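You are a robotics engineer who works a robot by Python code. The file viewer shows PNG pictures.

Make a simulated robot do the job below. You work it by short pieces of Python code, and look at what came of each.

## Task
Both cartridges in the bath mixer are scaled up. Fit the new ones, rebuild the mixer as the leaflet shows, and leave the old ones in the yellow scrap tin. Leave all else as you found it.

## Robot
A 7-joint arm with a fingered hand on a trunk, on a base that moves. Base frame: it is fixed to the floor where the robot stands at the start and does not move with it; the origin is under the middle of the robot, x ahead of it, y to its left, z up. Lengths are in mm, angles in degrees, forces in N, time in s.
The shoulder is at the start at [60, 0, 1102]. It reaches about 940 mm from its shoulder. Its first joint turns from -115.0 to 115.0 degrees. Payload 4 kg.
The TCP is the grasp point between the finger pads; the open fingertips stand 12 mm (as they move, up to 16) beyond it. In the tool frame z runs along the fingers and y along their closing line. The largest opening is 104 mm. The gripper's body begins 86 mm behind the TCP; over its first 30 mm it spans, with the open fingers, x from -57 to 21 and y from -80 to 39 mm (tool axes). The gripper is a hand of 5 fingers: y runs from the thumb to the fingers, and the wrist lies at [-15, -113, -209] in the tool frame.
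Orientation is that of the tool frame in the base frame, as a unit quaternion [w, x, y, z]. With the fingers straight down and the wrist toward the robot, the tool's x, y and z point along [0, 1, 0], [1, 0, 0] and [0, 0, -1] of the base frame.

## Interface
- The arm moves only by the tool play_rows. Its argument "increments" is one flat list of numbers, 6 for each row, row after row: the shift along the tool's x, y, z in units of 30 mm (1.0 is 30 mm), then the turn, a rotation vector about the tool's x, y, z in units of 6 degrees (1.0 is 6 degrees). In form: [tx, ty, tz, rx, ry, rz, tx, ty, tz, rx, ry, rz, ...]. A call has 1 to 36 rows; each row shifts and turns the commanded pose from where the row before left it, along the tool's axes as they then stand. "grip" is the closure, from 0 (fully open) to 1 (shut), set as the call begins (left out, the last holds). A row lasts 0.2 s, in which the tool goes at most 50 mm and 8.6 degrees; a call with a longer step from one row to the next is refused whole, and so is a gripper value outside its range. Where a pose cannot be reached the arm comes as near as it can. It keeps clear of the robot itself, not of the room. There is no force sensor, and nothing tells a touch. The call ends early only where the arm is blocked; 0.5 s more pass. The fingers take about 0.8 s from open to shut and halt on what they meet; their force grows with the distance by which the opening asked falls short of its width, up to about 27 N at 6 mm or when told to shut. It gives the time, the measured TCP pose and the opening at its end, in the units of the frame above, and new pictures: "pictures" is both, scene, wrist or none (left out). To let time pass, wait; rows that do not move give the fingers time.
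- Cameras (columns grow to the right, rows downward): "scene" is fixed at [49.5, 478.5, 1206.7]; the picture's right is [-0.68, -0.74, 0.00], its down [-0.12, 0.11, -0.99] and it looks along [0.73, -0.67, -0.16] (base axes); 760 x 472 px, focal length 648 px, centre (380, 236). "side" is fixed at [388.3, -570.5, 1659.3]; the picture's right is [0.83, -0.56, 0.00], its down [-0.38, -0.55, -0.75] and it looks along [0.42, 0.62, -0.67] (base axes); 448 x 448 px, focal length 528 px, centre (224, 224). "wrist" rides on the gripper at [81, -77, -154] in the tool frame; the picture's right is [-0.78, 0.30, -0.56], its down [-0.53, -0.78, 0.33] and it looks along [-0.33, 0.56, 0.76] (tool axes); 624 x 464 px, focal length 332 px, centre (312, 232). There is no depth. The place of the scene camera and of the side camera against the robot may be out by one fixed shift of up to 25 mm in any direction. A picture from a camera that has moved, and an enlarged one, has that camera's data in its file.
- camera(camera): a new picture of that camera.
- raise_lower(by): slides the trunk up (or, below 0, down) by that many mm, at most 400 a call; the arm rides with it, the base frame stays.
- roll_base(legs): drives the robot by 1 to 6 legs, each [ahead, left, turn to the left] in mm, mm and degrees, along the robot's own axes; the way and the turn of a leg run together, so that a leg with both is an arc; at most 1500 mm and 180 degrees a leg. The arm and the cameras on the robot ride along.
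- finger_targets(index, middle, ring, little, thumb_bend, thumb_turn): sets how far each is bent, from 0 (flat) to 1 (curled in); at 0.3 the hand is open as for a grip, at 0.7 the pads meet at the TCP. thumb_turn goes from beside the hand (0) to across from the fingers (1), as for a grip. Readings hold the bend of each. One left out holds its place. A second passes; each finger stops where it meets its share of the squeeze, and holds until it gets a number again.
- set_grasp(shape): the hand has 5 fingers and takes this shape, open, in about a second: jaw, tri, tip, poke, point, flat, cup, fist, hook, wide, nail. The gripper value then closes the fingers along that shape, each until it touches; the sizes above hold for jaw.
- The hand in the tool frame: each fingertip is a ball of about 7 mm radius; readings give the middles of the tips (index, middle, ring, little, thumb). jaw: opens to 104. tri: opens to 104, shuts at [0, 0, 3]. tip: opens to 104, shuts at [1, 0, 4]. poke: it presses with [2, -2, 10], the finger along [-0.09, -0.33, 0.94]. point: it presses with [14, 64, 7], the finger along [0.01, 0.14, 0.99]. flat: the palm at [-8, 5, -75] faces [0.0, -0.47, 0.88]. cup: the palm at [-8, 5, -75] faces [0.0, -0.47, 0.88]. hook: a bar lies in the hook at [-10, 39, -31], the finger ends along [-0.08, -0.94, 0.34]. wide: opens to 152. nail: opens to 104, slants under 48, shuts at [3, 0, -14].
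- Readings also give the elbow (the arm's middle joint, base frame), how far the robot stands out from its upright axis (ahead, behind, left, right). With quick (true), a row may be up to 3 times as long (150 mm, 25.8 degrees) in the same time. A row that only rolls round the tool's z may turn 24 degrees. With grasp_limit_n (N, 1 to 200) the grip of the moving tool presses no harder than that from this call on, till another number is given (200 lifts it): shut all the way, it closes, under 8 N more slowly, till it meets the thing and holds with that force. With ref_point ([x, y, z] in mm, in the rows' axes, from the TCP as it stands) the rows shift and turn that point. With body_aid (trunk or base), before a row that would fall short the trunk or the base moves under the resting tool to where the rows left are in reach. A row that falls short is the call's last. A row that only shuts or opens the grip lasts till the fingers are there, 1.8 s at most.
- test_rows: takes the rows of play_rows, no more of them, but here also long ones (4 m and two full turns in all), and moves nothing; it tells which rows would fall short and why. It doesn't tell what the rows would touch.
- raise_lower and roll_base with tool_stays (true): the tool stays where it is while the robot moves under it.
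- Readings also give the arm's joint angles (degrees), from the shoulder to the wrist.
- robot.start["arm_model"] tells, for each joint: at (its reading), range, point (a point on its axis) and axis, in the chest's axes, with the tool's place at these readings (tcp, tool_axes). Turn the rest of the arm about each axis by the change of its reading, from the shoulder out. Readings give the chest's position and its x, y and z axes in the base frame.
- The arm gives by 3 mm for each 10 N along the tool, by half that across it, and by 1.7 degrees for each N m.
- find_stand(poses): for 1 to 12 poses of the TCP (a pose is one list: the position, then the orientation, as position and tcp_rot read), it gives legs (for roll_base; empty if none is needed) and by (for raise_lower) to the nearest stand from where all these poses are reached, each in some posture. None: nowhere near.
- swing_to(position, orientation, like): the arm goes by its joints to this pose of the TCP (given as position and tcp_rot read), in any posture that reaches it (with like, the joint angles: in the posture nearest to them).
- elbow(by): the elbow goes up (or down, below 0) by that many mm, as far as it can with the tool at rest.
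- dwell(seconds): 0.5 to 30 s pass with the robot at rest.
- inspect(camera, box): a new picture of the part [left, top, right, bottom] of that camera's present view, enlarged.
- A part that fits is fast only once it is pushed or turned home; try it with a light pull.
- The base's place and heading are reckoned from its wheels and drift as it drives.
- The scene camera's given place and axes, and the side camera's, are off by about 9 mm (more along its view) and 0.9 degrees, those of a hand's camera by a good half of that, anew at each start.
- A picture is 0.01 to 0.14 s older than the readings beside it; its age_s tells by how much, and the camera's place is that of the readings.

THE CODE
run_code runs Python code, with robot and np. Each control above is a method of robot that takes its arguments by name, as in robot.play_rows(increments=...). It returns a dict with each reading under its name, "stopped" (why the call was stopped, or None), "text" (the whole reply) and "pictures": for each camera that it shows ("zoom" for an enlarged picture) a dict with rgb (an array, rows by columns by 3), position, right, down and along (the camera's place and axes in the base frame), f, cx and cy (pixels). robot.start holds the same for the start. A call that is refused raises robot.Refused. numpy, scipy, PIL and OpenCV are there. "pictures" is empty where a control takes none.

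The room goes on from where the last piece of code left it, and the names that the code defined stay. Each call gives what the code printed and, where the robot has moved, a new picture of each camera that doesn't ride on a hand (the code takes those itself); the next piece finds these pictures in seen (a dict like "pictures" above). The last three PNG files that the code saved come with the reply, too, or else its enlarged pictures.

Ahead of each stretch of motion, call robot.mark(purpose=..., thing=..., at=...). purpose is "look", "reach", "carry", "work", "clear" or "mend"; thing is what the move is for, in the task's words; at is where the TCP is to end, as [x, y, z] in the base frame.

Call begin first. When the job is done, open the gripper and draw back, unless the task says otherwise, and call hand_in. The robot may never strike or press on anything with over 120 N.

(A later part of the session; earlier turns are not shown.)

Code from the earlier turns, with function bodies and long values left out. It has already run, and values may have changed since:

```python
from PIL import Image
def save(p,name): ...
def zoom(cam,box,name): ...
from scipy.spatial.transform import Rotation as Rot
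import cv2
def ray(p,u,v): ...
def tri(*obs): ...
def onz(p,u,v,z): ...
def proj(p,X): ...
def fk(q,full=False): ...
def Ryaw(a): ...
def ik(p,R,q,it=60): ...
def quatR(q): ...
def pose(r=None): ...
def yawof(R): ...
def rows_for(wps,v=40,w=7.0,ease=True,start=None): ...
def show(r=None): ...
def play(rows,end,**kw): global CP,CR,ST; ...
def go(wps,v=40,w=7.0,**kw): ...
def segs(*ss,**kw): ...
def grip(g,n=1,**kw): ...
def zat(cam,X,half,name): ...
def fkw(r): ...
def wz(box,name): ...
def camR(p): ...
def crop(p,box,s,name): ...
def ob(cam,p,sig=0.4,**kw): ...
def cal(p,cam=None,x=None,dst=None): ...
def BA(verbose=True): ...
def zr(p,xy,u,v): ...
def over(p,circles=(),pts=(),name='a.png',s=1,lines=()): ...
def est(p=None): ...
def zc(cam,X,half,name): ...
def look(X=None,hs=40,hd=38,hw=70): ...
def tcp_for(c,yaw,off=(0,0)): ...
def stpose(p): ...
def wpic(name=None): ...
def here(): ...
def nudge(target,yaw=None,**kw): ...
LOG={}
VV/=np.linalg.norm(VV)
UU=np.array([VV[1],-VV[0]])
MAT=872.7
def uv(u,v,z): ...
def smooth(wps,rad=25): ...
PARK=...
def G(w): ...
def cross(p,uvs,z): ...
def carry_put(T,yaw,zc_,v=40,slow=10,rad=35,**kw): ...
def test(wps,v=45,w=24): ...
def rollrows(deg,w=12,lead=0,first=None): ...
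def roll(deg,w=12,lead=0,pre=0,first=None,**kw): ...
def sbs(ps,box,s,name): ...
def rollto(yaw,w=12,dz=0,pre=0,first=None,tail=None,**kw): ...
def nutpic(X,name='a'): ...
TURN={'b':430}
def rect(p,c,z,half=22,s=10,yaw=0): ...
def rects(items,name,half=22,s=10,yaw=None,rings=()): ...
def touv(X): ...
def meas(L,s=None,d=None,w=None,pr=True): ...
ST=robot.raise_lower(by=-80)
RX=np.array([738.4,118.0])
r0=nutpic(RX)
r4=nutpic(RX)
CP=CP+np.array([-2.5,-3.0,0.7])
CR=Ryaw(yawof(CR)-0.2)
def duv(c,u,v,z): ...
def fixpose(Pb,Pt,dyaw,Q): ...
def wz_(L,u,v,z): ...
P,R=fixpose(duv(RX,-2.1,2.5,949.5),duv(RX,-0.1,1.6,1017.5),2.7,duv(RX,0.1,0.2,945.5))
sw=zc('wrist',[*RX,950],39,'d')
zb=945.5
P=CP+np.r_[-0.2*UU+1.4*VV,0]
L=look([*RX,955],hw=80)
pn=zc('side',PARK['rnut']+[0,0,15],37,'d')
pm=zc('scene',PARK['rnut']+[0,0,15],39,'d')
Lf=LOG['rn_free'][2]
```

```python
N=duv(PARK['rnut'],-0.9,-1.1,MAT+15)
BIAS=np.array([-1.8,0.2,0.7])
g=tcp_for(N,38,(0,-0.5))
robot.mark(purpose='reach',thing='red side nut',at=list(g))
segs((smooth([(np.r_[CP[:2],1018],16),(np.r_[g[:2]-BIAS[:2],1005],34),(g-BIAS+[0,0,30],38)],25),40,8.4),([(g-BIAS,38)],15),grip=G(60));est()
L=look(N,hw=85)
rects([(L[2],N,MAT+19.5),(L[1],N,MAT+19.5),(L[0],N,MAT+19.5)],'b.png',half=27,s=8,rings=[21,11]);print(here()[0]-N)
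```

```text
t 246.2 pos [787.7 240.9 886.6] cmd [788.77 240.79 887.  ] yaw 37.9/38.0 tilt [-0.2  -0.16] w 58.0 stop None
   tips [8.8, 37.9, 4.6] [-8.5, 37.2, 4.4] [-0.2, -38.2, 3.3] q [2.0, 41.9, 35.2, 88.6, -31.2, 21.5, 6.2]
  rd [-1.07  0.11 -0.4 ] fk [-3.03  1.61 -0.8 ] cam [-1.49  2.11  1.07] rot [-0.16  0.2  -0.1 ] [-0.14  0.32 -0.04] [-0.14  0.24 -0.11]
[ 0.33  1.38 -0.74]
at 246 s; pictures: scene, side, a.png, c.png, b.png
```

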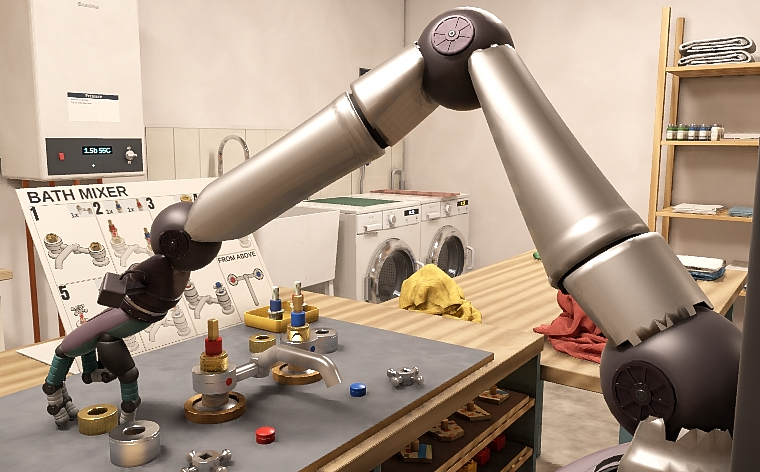

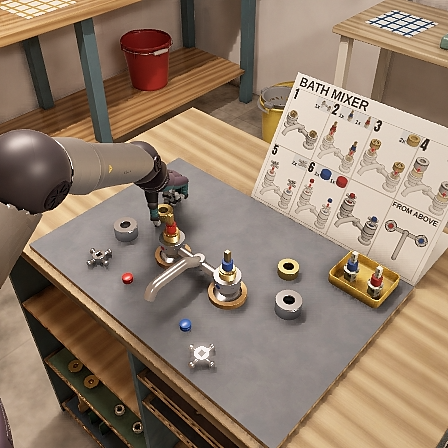

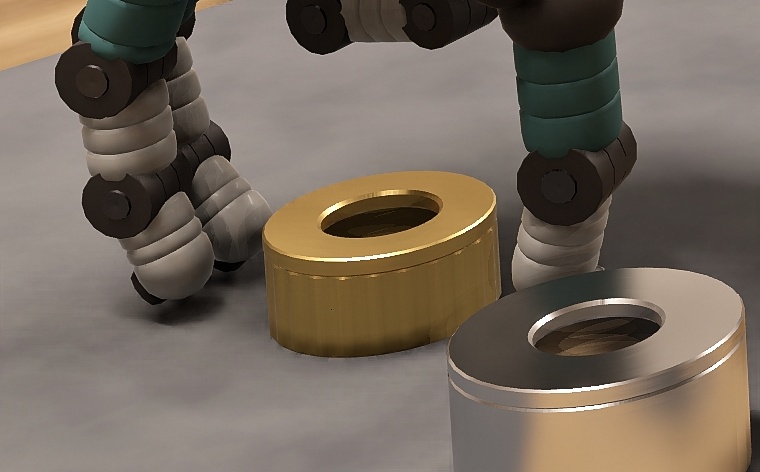

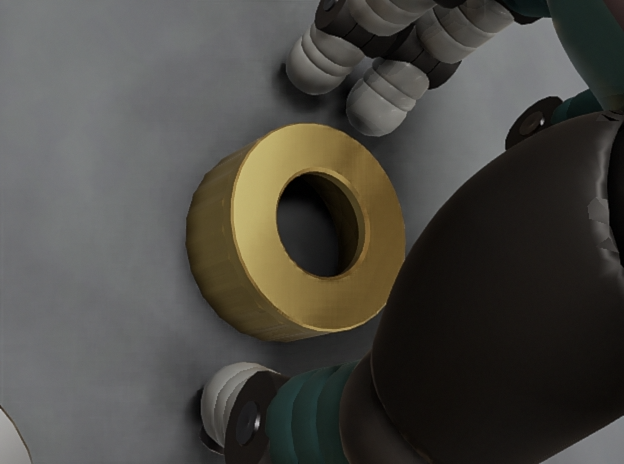

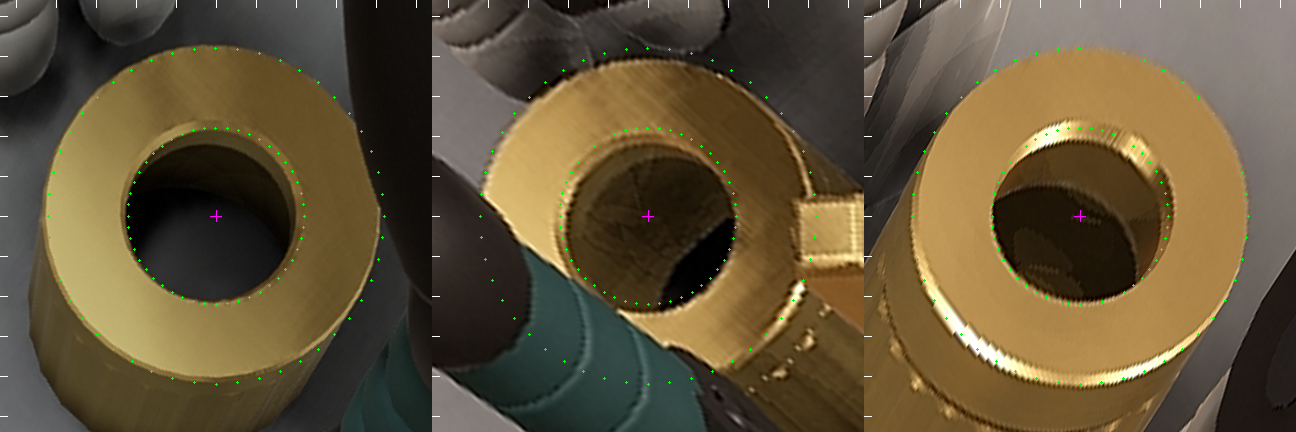

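```python
grip(1.0,grasp_limit_n=14);est()
L=look(N,hw=85);LOG['rn_grip2']=(here(),CP.copy(),L)
T=np.r_[RX,967]-BIAS
robot.mark(purpose='carry',thing='red side nut',at=[*RX,948])
segs((smooth([(CP+[0,0,20],38),(np.r_[CP[:2],1018],55),(np.r_[T[:2],1020],120),(np.r_[T[:2],1008],120)],25),36,8.4));est()
def nutlook(X,zt,name='b.png',r=(21,11),half=27):
    L=look([*X,zt-8],hw=85)
    rects([(L[2],X,zt),(L[1],X,zt),(L[0],X,zt)],name,half=half,s=8,rings=r);return L
L=nutlook(RX,here()[0][2]+5.2)
```

```text
t 247.9 pos [788.  241.  886.9] cmd [788.77 240.79 887.  ] yaw 38.0/38.0 tilt [-0.2  -0.16] w 34.6 stop None
   tips [9.0, 22.3, 3.1] [-9.2, 23.0, 4.1] [-0.8, -26.8, 2.9] q [2.0, 41.9, 35.2, 88.5, -31.2, 21.6, 6.1]
  rd [-0.77  0.21 -0.1 ] fk [-2.51  1.27 -0.35] cam [-1.22  2.19  1.34] rot [-0.16  0.2   0.05] [-0.21  0.27 -0.01] [-0.15  0.26 -0.1 ]
t 251.1 pos [ 737.6  118.7 1007.1] cmd [ 740.2  117.8 1008. ] yaw 120.3/120.0 tilt [-0.11 -0.03] w 33.2 stop None
   tips [9.0, 22.3, 3.1] [-9.2, 23.0, 4.1] [-0.8, -26.8, 2.9] q [27.6, 60.4, 78.8, 63.5, -21.9, 90.9, -84.7]
  rd [-2.6  0.9 -0.9] fk [-2.54  1.7  -0.43] cam [-1.52  2.88 -1.11] rot [-0.03  0.11  0.27] [-0.04 -0.    0.32] [-0.08  0.11  0.25]
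at 251 s; pictures: scene, side, a.png, c.png, b.png
```

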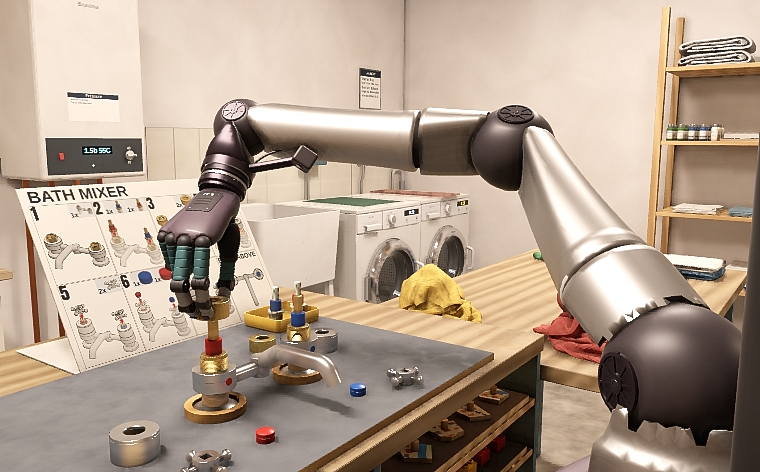

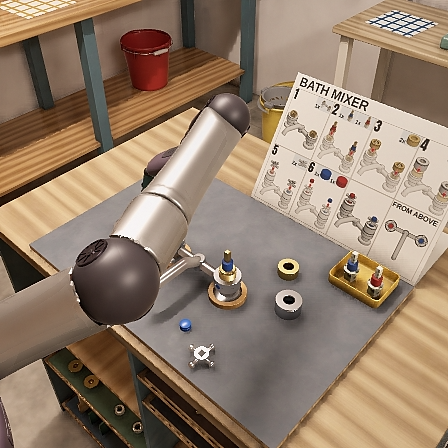

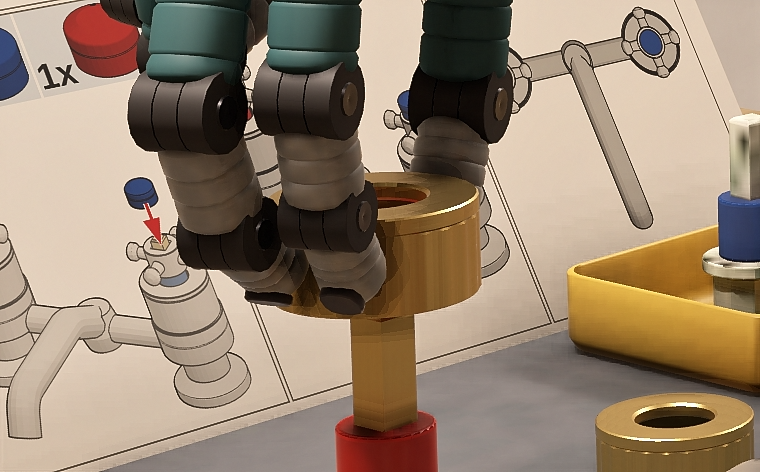

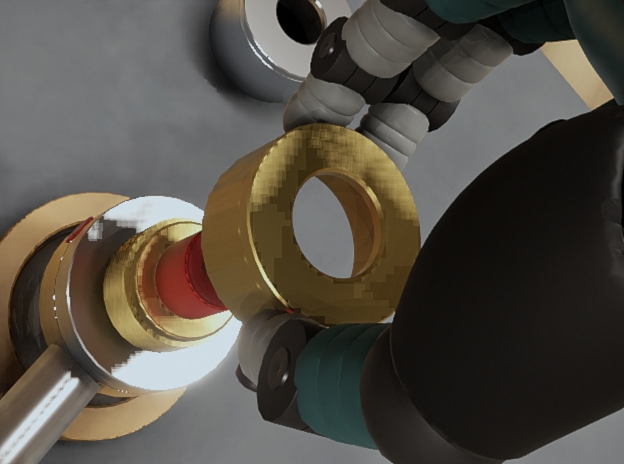

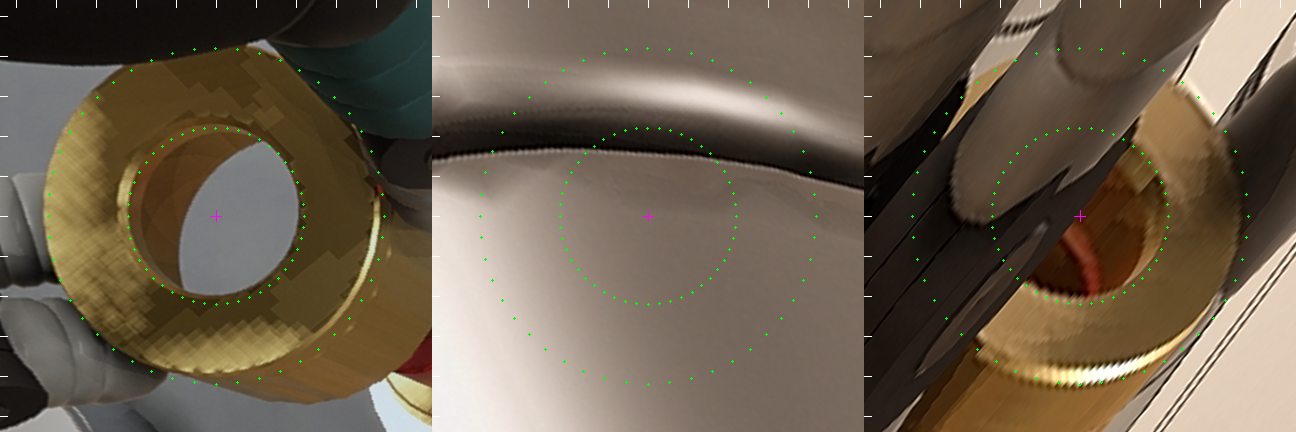

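```python
P=CP+np.r_[-0.4*UU-0.8*VV,0];P[2]=965.5
go([(P,CR)],v=12);est()
L=nutlook(RX,here()[0][2]+5.2)
rects([(L[2],RX,here()[0][2]+5.2),(L[2],RX,964),(L[2],RX,927.5)],'b.png',half=27,s=8,rings=[10,21,26])
print([zr(L[0],RX,*x) for x in[(300,330),(465,325)]])
```

```text
t 252.4 pos [736.4 118.5 965.4] cmd [739.99 116.93 965.5 ] yaw 120.3/120.0 tilt [-0.08 -0.14] w 33.2 stop None
   tips [9.0, 22.3, 3.1] [-9.2, 23.0, 4.1] [-0.8, -26.8, 2.9] q [28.7, 62.9, 76.8, 67.4, -23.3, 86.4, -86.3]
  rd [-3.59  1.57 -0.1 ] fk [-2.44  0.45 -0.18] cam [-2.1   1.7  -0.71] rot [-0.14  0.08  0.27] [-0.17  0.07  0.17] [-0.1   0.01  0.26]
[(np.float64(943.4), 16.3), (np.float64(941.9), -16.5)]
at 252 s; pictures: scene, side, a.png, c.png, b.png
```

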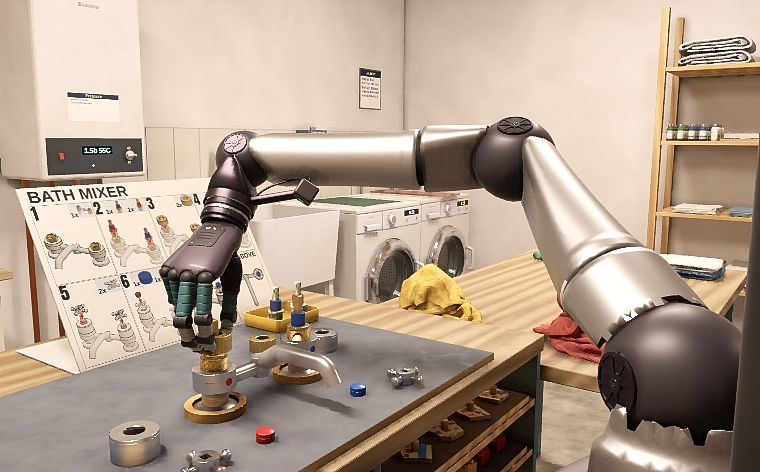

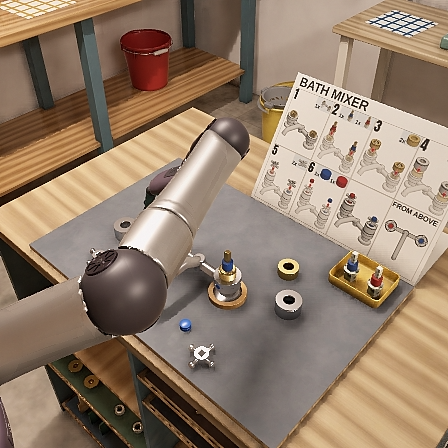

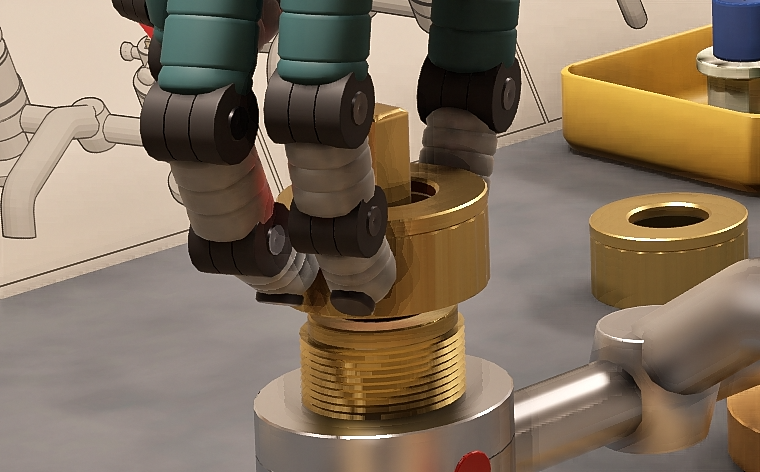

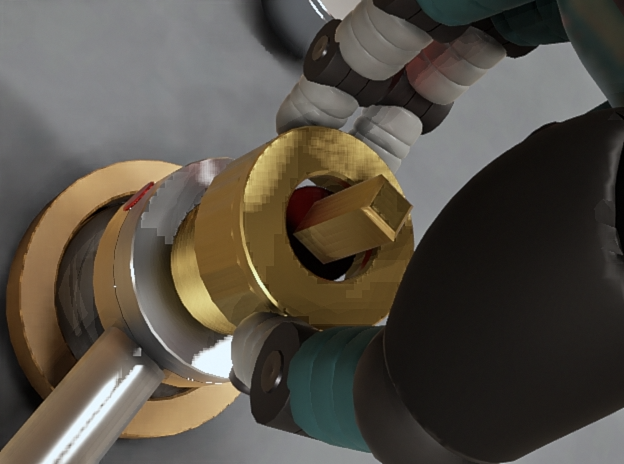

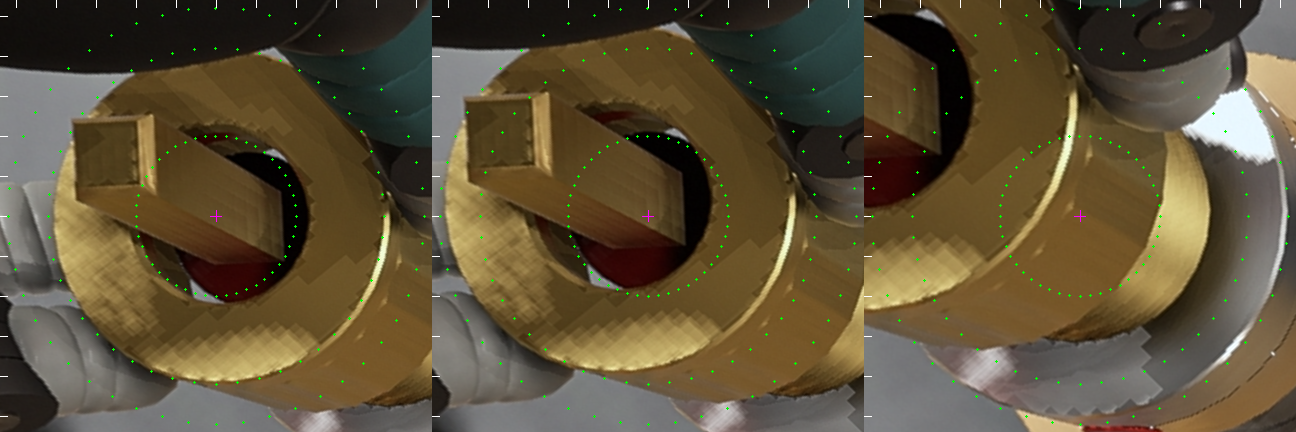

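```python
P=CP+np.r_[0.7*UU+0.4*VV,0]
segs(([(np.r_[P[:2],955],CR)],3),([(np.r_[P[:2],947],CR)],3));est()
L=look([*RX,945],hw=85)
sbs([r0,r4,L[0]],(400,170,530,380),3,'b.png')
```

```text
t 254.4 pos [738.3 118.3 948.8] cmd [740.58 117.48 947.  ] yaw 120.3/120.0 tilt [-0.11 -0.03] w 33.4 stop None
   tips [10.3, 22.3, 4.1] [-9.2, 23.0, 4.1] [-0.8, -26.8, 2.9] q [28.7, 64.1, 75.9, 68.2, -23.8, 84.8, -87.1]
  rd [-2.28  0.82  1.8 ] fk [-2.11  0.58  2.5 ] cam [-1.41  0.81  1.77] rot [-0.03  0.11  0.27] [0.04 0.05 0.17] [-0.12  0.02  0.27]
at 254 s; pictures: scene, side, a.png, c.png, b.png
```

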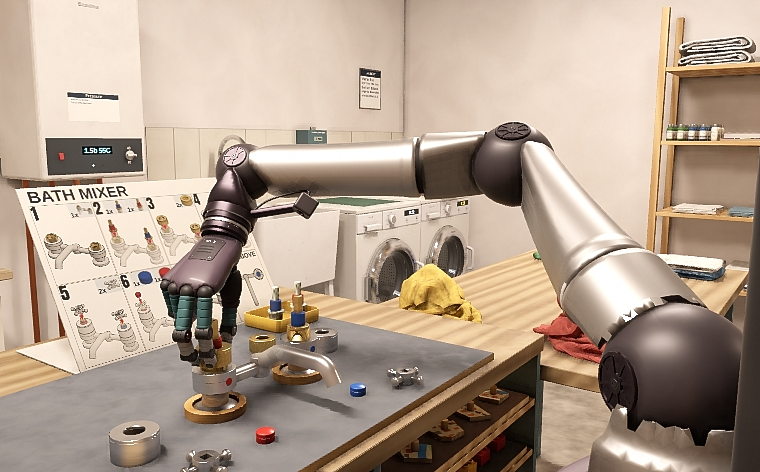

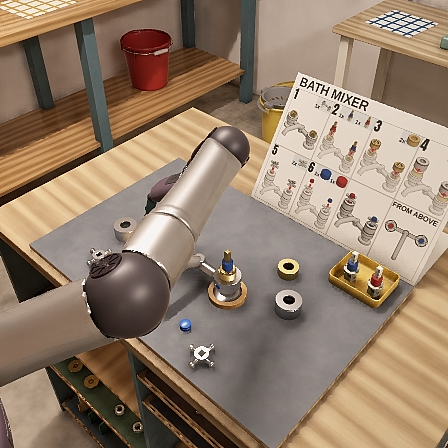

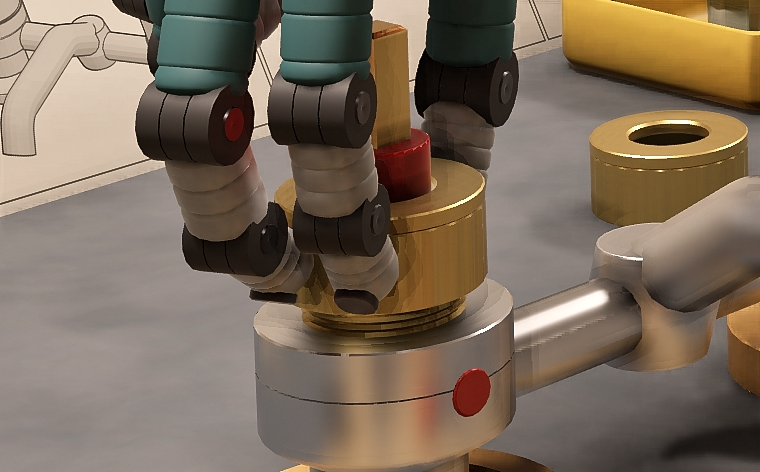

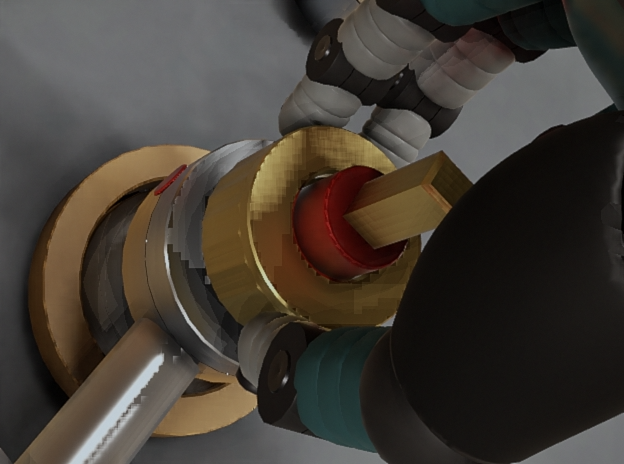

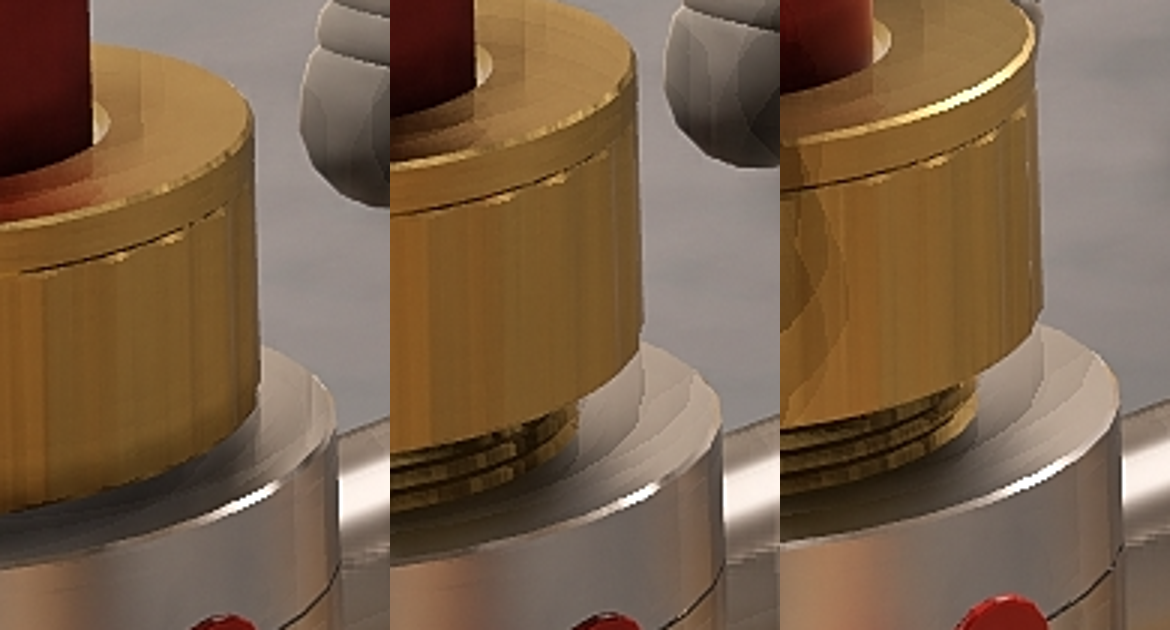

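```python
def align(p,ref):
    """picture p shifted into the pixel frame of ref (same zoom)"""
    M=np.float32([[1,0,ref['cx']-p['cx']],[0,1,ref['cy']-p['cy']]]);a=np.asarray(p['rgb']).astype('uint8')
    q=dict(ref);q['rgb']=cv2.warpAffine(a,M,(a.shape[1],a.shape[0]),flags=cv2.INTER_CUBIC);return q
s0=align(L[0],r0)
robot.mark(purpose='work',thing='red side nut',at=list(CP))
rollto(-90,12,first=[.25,.5,.75]);est();TURN['r2']=210
s1=align(nutpic(RX),r0)
sbs([r0,s0,s1],(400,170,530,380),3,'b.png');L=zc('wrist',[*RX,945],85,'c')
```

```text
t 259.0 pos [739.5 115.4 948.2] cmd [740.58 117.48 947.  ] yaw -89.7/-90.0 tilt [ 0.12 -0.34] w 33.9 stop None
   tips [10.3, 22.3, 4.1] [-9.2, 23.0, 4.1] [-0.2, -25.5, 2.4] q [-32.5, 38.6, -6.7, 74.9, -28.9, 85.4, 123.6]
  rd [-1.08 -2.08  1.2 ] fk [-1.59 -1.13 -0.34] cam [-2.51  0.11  0.1 ] rot [-0.34 -0.11  0.34] [-0.33 -0.15  0.28] [-0.26 -0.18  0.29]
at 259 s; pictures: scene, side, a.png, b.png, c.png
```

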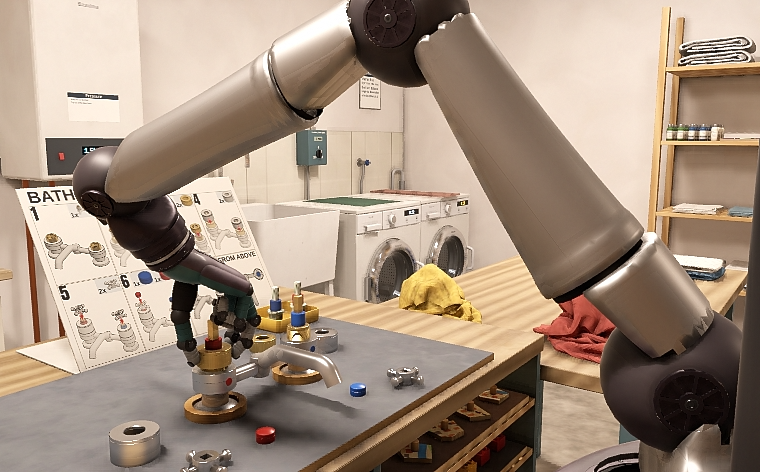

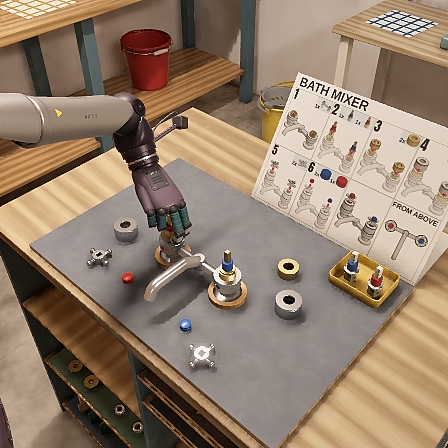

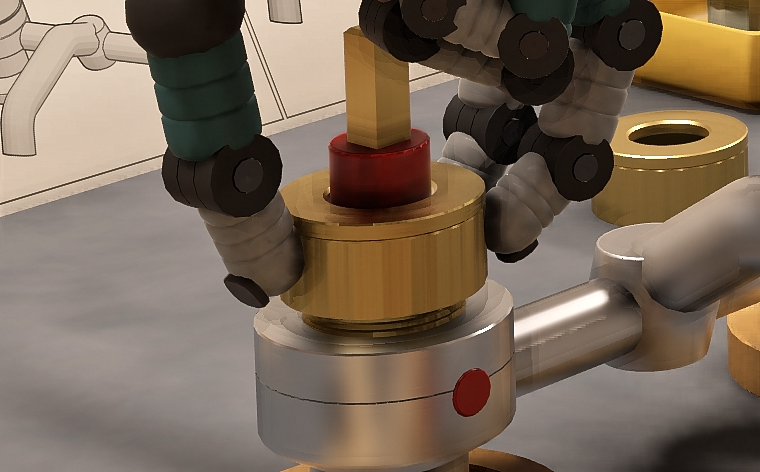

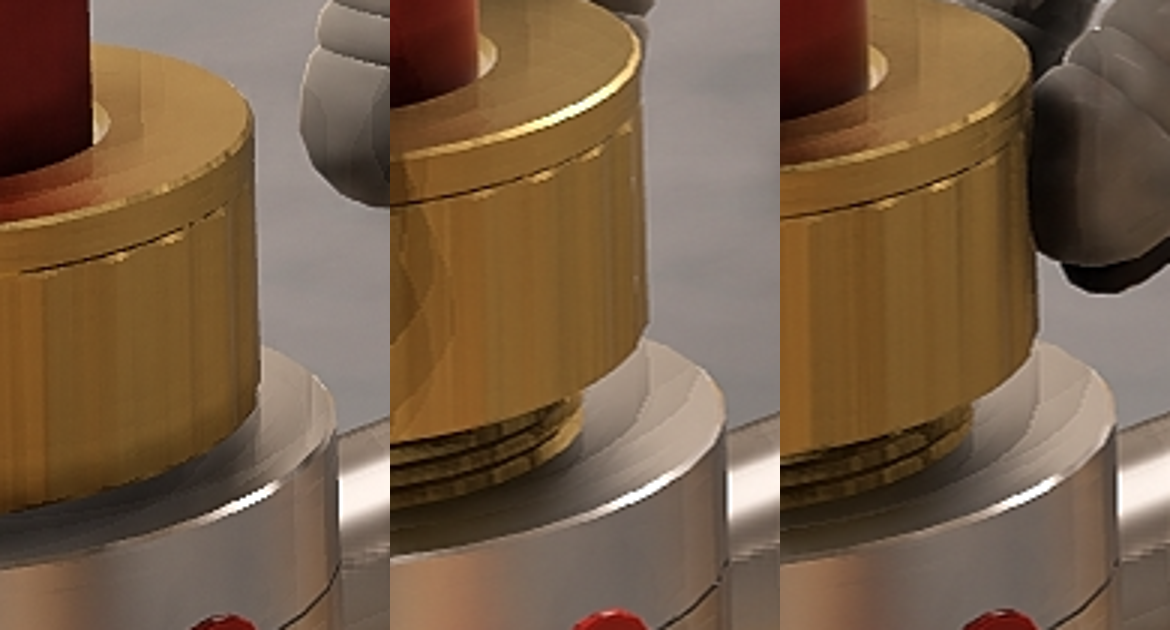

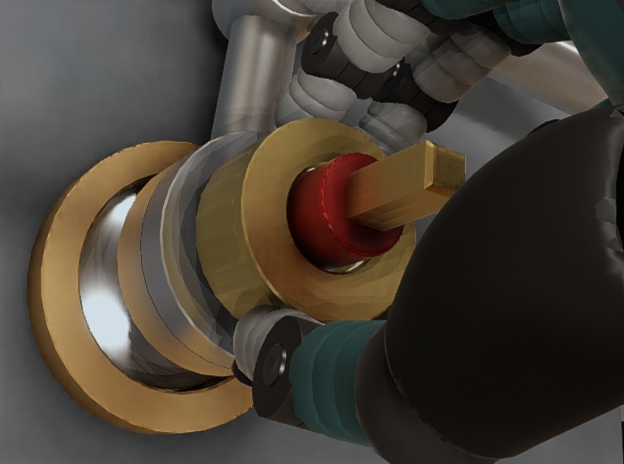

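```python
ss=[s1]
for k in range(3):
    rollto(150,20,pre=1,dz=-1.0,grip=G(60))
    rollto(-90,14,pre=1,grip=1.0,grasp_limit_n=20);TURN['r2']+=240
    ss.append(align(nutpic(RX),r0))
est();print(ST['elbow'])
sbs([r0]+ss[1:],(400,170,500,380),3,'b.png')
```

```text
t 263.6 pos [738.8 117.9 945. ] cmd [740.58 117.48 946.  ] yaw 149.9/150.0 tilt [-0.06  0.1 ] w 59.7 stop None
   tips [9.5, 37.1, 3.8] [-7.5, 36.8, 4.0] [0.2, -38.5, 2.4] q [18.1, 67.9, 74.9, 55.6, -29.1, 105.4, -110.3]
t 269.4 pos [738.5 117.5 945.7] cmd [740.58 117.48 946.  ] yaw -90.1/-90.0 tilt [-0.11 -0.11] w 31.9 stop None
   tips [8.7, 22.7, 3.9] [-8.8, 23.6, 4.4] [-0.8, -24.7, 3.0] q [-32.3, 39.0, -6.5, 74.5, -28.6, 85.6, 123.8]
t 273.9 pos [739.1 117.2 944.1] cmd [740.58 117.48 945.  ] yaw 150.1/150.0 tilt [0.04 0.16] w 59.8 stop None
   tips [9.2, 37.0, 3.1] [-9.9, 36.6, 4.7] [-0.5, -38.9, 3.0] q [18.0, 68.1, 74.6, 55.6, -29.2, 105.2, -110.6]
t 279.4 pos [738.1 117.3 944.9] cmd [740.58 117.48 945.  ] yaw -89.8/-90.0 tilt [0.11 0.  ] w 30.9 stop None
   tips [8.7, 22.0, 3.7] [-9.8, 23.4, 4.6] [0.4, -24.8, 2.5] q [-32.7, 38.7, -7.1, 75.2, -28.4, 84.8, 123.6]
t 283.9 pos [738.4 117.4 944.5] cmd [740.58 117.48 944.  ] yaw 150.3/150.0 tilt [-0.04 -0.16] w 61.0 stop None
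   tips [9.4, 38.1, 3.9] [-9.8, 38.1, 4.0] [0.0, -38.2, 2.8] q [17.7, 67.9, 74.7, 55.3, -29.1, 105.7, -110.5]
t 289.6 pos [738.4 116.4 942.1] cmd [740.58 117.48 944.  ] yaw -89.7/-90.0 tilt [-0.11 -0.11] w 31.0 stop None
   tips [9.4, 23.2, 4.0] [-9.2, 22.2, 4.2] [-0.9, -25.9, 3.2] q [-32.5, 38.9, -6.9, 75.1, -28.5, 85.0, 123.5]
  rd [-2.18 -1.08 -1.9 ] fk [-3.11 -2.34 -1.03] cam [-4.95  0.96 -0.99] rot [-0.11  0.11  0.34] [-0.13  0.15  0.24] [-0.1   0.2   0.34]
[431.4, 92.1, 1295.1]
at 290 s; pictures: scene, side, a.png, b.png
```

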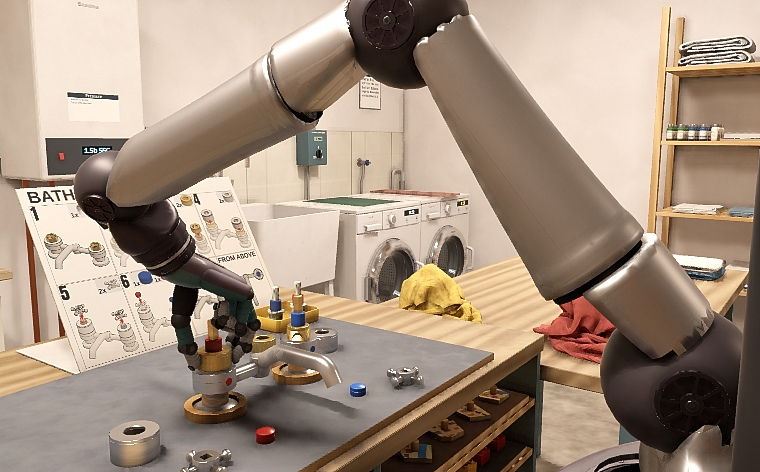

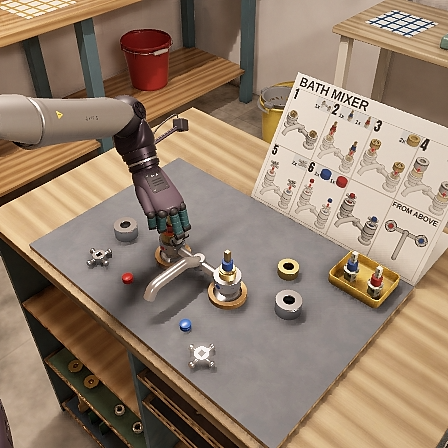

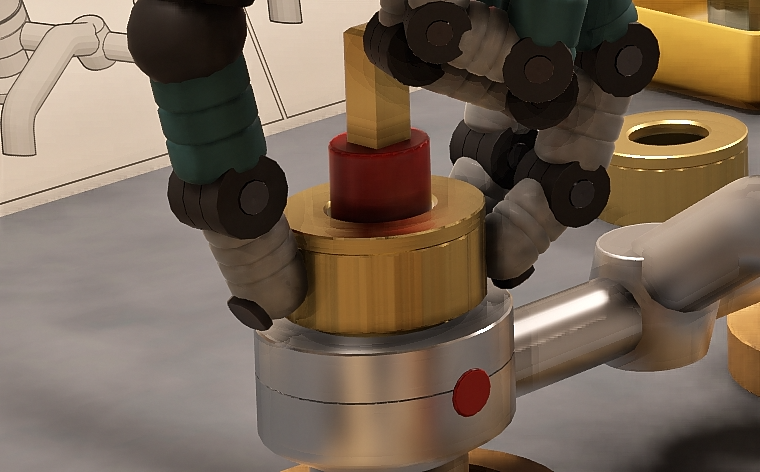

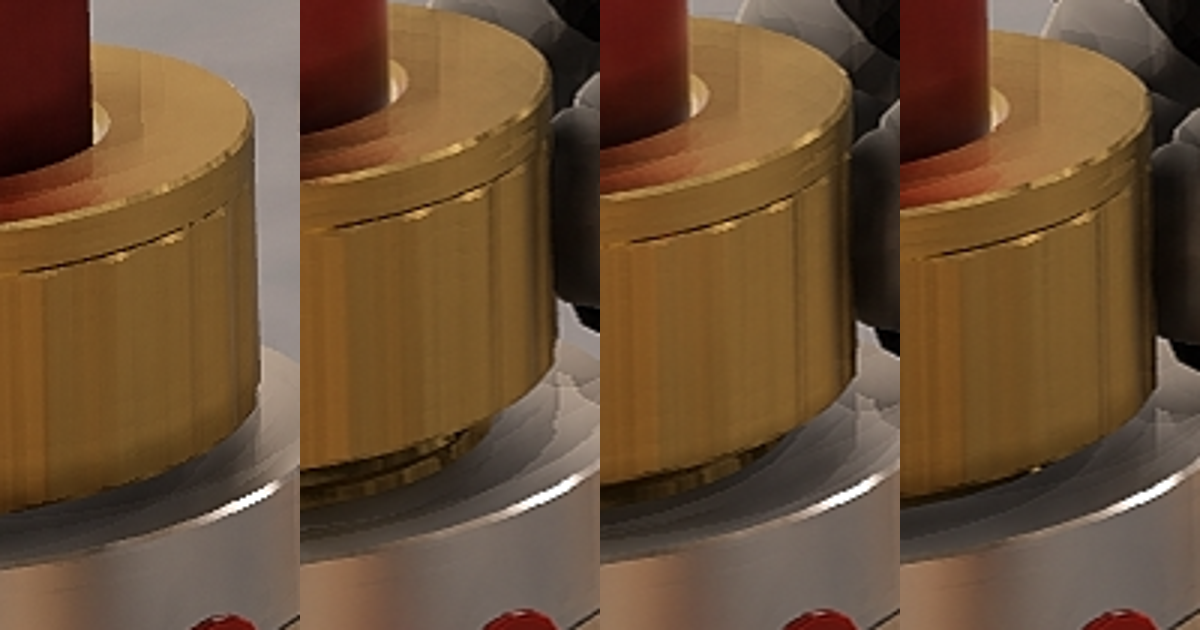

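```python
def yerr():
    t,R=here();return Rot.from_matrix(R@CR.T).as_rotvec(degrees=True)
rollto(155,20,pre=1,dz=1.0,grip=G(60))
rollto(-35,14,pre=1,grip=1.0,grasp_limit_n=24);TURN['r2']+=190;print(yerr())
ss=[align(nutpic(RX),r0)];ws=[zc('wrist',[*RX,945],60,'d')]
rollto(-60,6);TURN['r2']+=25;print(yerr())
ss.append(align(nutpic(RX),r0));ws.append(zc('wrist',[*RX,945],60,'d'))
sbs([r0]+ss,(380,170,510,380),3,'b.png');sbs(ws,(60,0,560,464),1,'c.png')
```

```text
t 294.2 pos [738.4 117.4 943.4] cmd [740.58 117.48 945.  ] yaw 155.3/155.0 tilt [0.23 0.28] w 60.3 stop None
   tips [9.2, 37.5, 3.5] [-9.2, 38.2, 3.6] [-0.1, -38.0, 3.2] q [16.8, 68.9, 75.5, 54.6, -31.4, 108.0, -114.4]
t 299.4 pos [738.9 117.3 943.4] cmd [740.58 117.48 945.  ] yaw -34.6/-35.0 tilt [-0.05  0.1 ] w 29.6 stop None
   tips [10.0, 22.9, 4.3] [-9.4, 23.0, 3.1] [-1.1, -25.1, 3.2] q [-27.3, 23.5, -1.0, 99.2, -45.3, 47.0, 89.9]
[ 0.05 -0.06  0.46]
t 301.0 pos [739.2 117.4 943.4] cmd [740.58 117.48 945.  ] yaw -59.3/-60.0 tilt [-0.08 -0.14] w 28.8 stop None
   tips [10.0, 22.9, 4.3] [-8.3, 23.2, 3.0] [-1.5, -25.2, 2.6] q [-30.5, 30.0, -2.1, 89.2, -40.3, 65.6, 106.7]
[-0.14  0.05  0.76]
at 301 s; pictures: scene, side, d.png, b.png, c.png
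```

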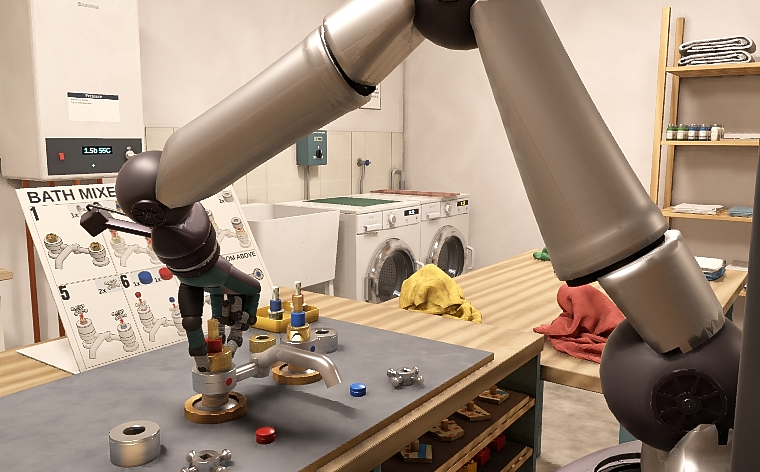

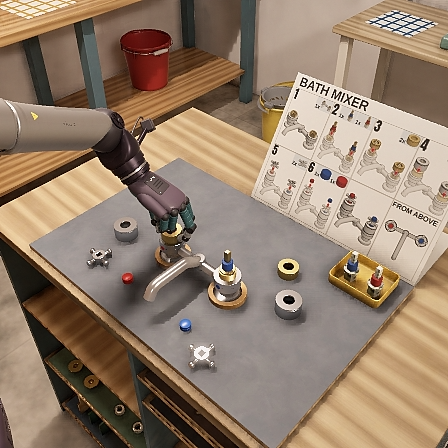

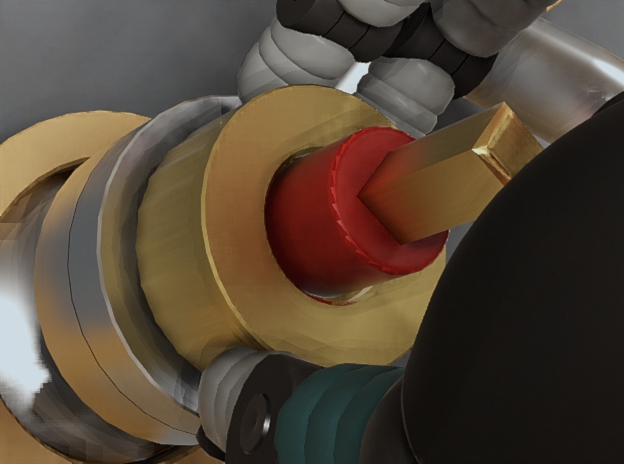

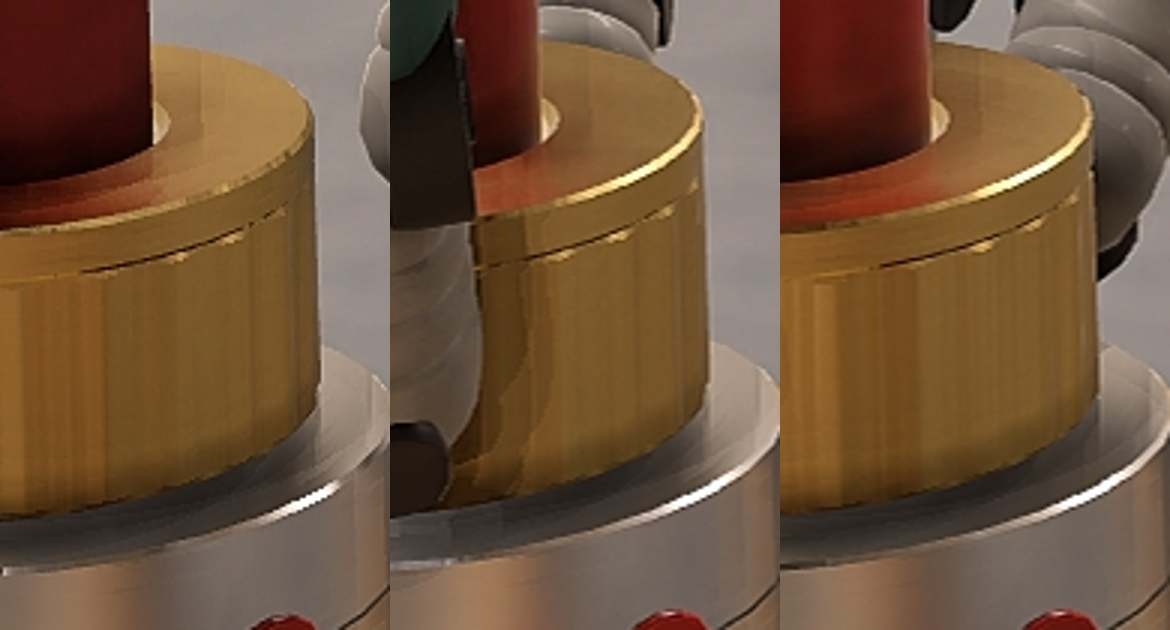

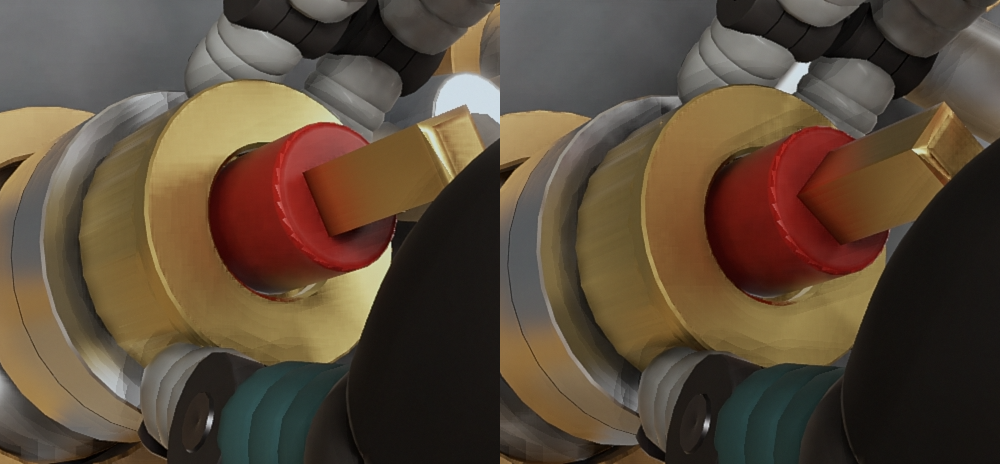

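```python
rollto(-82,5);TURN['r2']+=22;print(yerr())
ss.append(align(nutpic(RX),r0));ws.append(zc('wrist',[*RX,945],60,'d'))
sbs([r0]+ss[1:],(340,200,500,300),3,'b.png');sbs(ws[1:],(60,0,560,464),1,'c.png')
def vstack(ps,box,s,name):
    ims=[Image.fromarray(np.asarray(p['rgb']).astype('uint8')).crop(box) for p in ps]
    W,H=ims[0].width*s,ims[0].height*s;o=Image.new('RGB',(W,H*len(ims)))
    for i,im in enumerate(ims):o.paste(im.resize((W,H),Image.BICUBIC),(0,i*H))
    o.save(name)
vstack([r0]+ss,(300,220,500,280),4,'b.png')
```

```text
t 302.6 pos [739.2 117.4 943.5] cmd [740.58 117.48 945.  ] yaw -80.7/-82.0 tilt [ 0.03 -0.34] w 29.5 stop None
   tips [10.0, 22.9, 4.3] [-8.3, 23.2, 3.0] [-1.3, -25.2, 2.2] q [-32.1, 36.3, -4.9, 79.2, -32.7, 79.8, 118.8]
[-0.35  0.06  1.28]
at 303 s; pictures: scene, side, d.png, c.png, b.png
```

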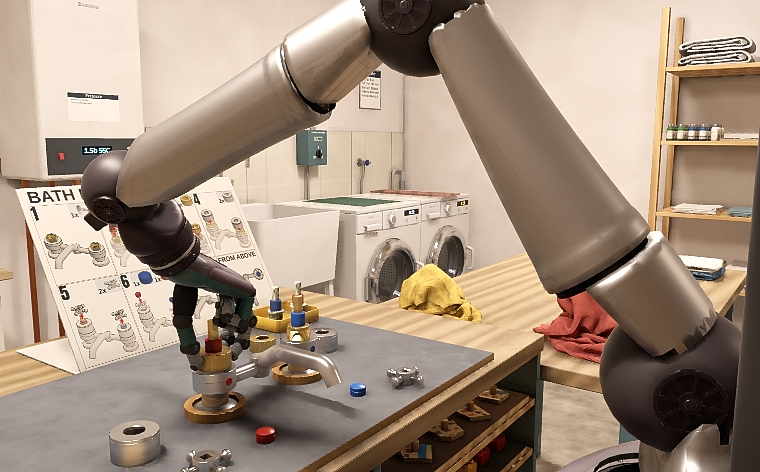

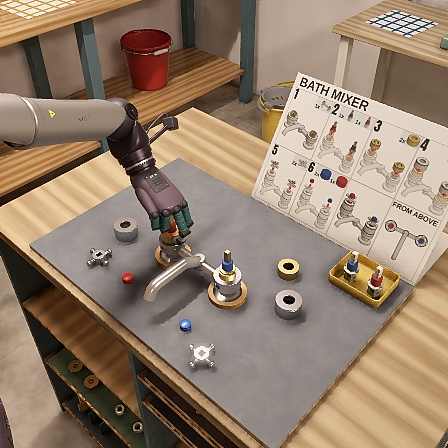

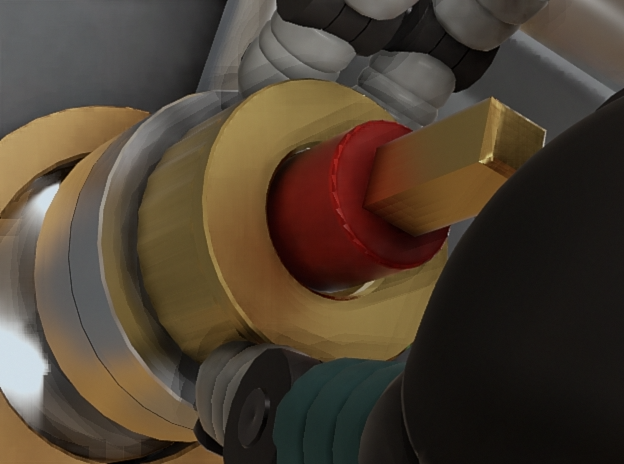

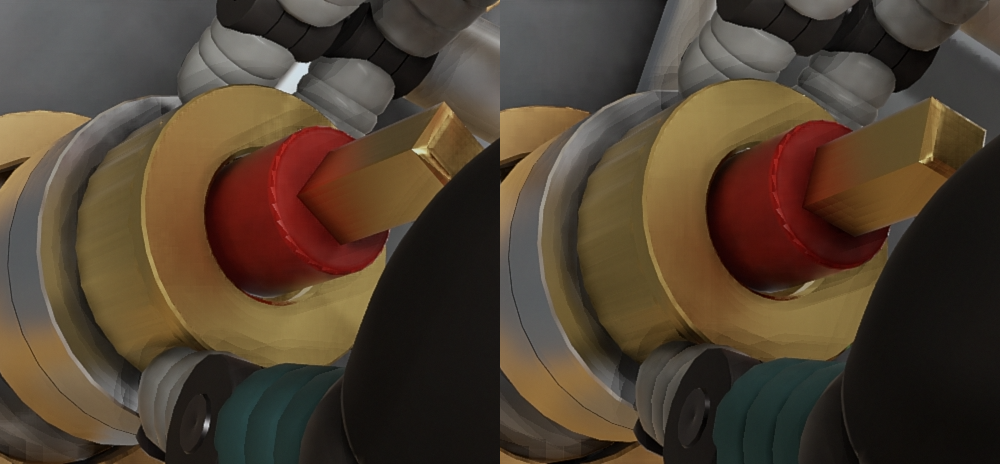

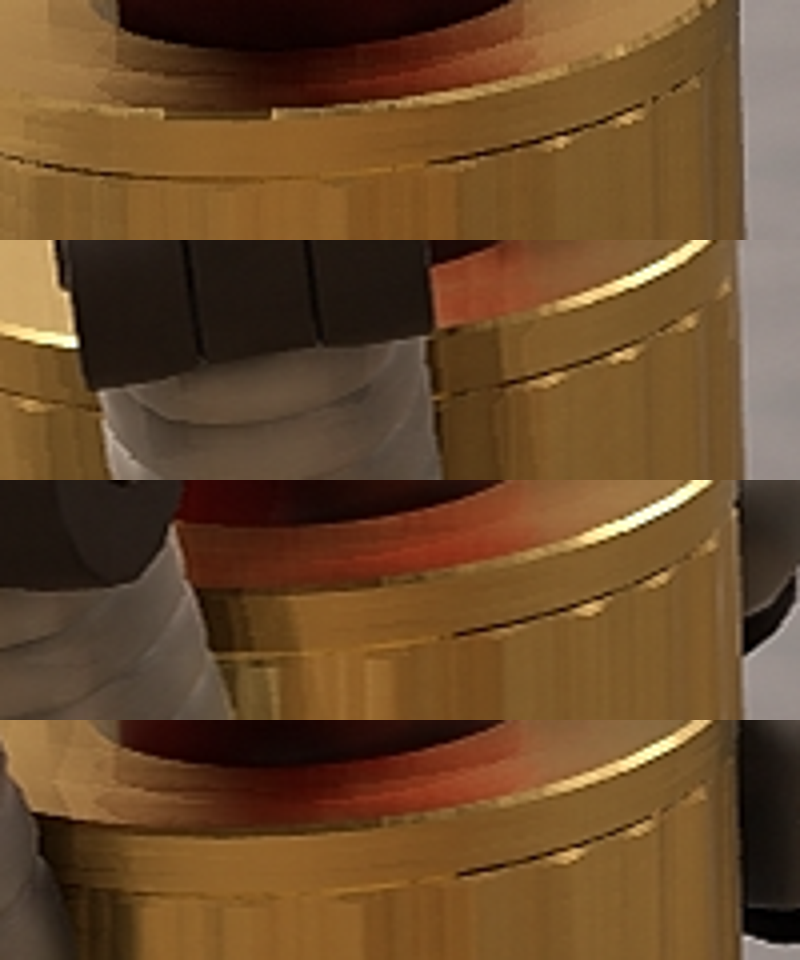

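```python
rollto(-90,4,pre=1,grip=1.0,grasp_limit_n=200);TURN['r2']+=8;print(yerr())
ss.append(align(nutpic(RX),r0));ws.append(zc('wrist',[*RX,945],60,'d'))
vstack([r0]+ss[1:],(300,220,500,280),4,'b.png');sbs(ws[2:],(60,0,560,464),1,'c.png')
```

```text
t 303.8 pos [739.4 117.3 943.5] cmd [740.58 117.48 945.  ] yaw -88.6/-90.0 tilt [ 0.12 -0.23] w 29.0 stop None
   tips [9.5, 22.9, 3.1] [-10.1, 23.0, 3.3] [-0.8, -24.5, 2.8] q [-32.2, 38.5, -5.9, 75.5, -29.6, 84.5, 123.4]
[-0.23 -0.1   1.4 ]
at 304 s; pictures: scene, side, d.png, b.png, c.png
```

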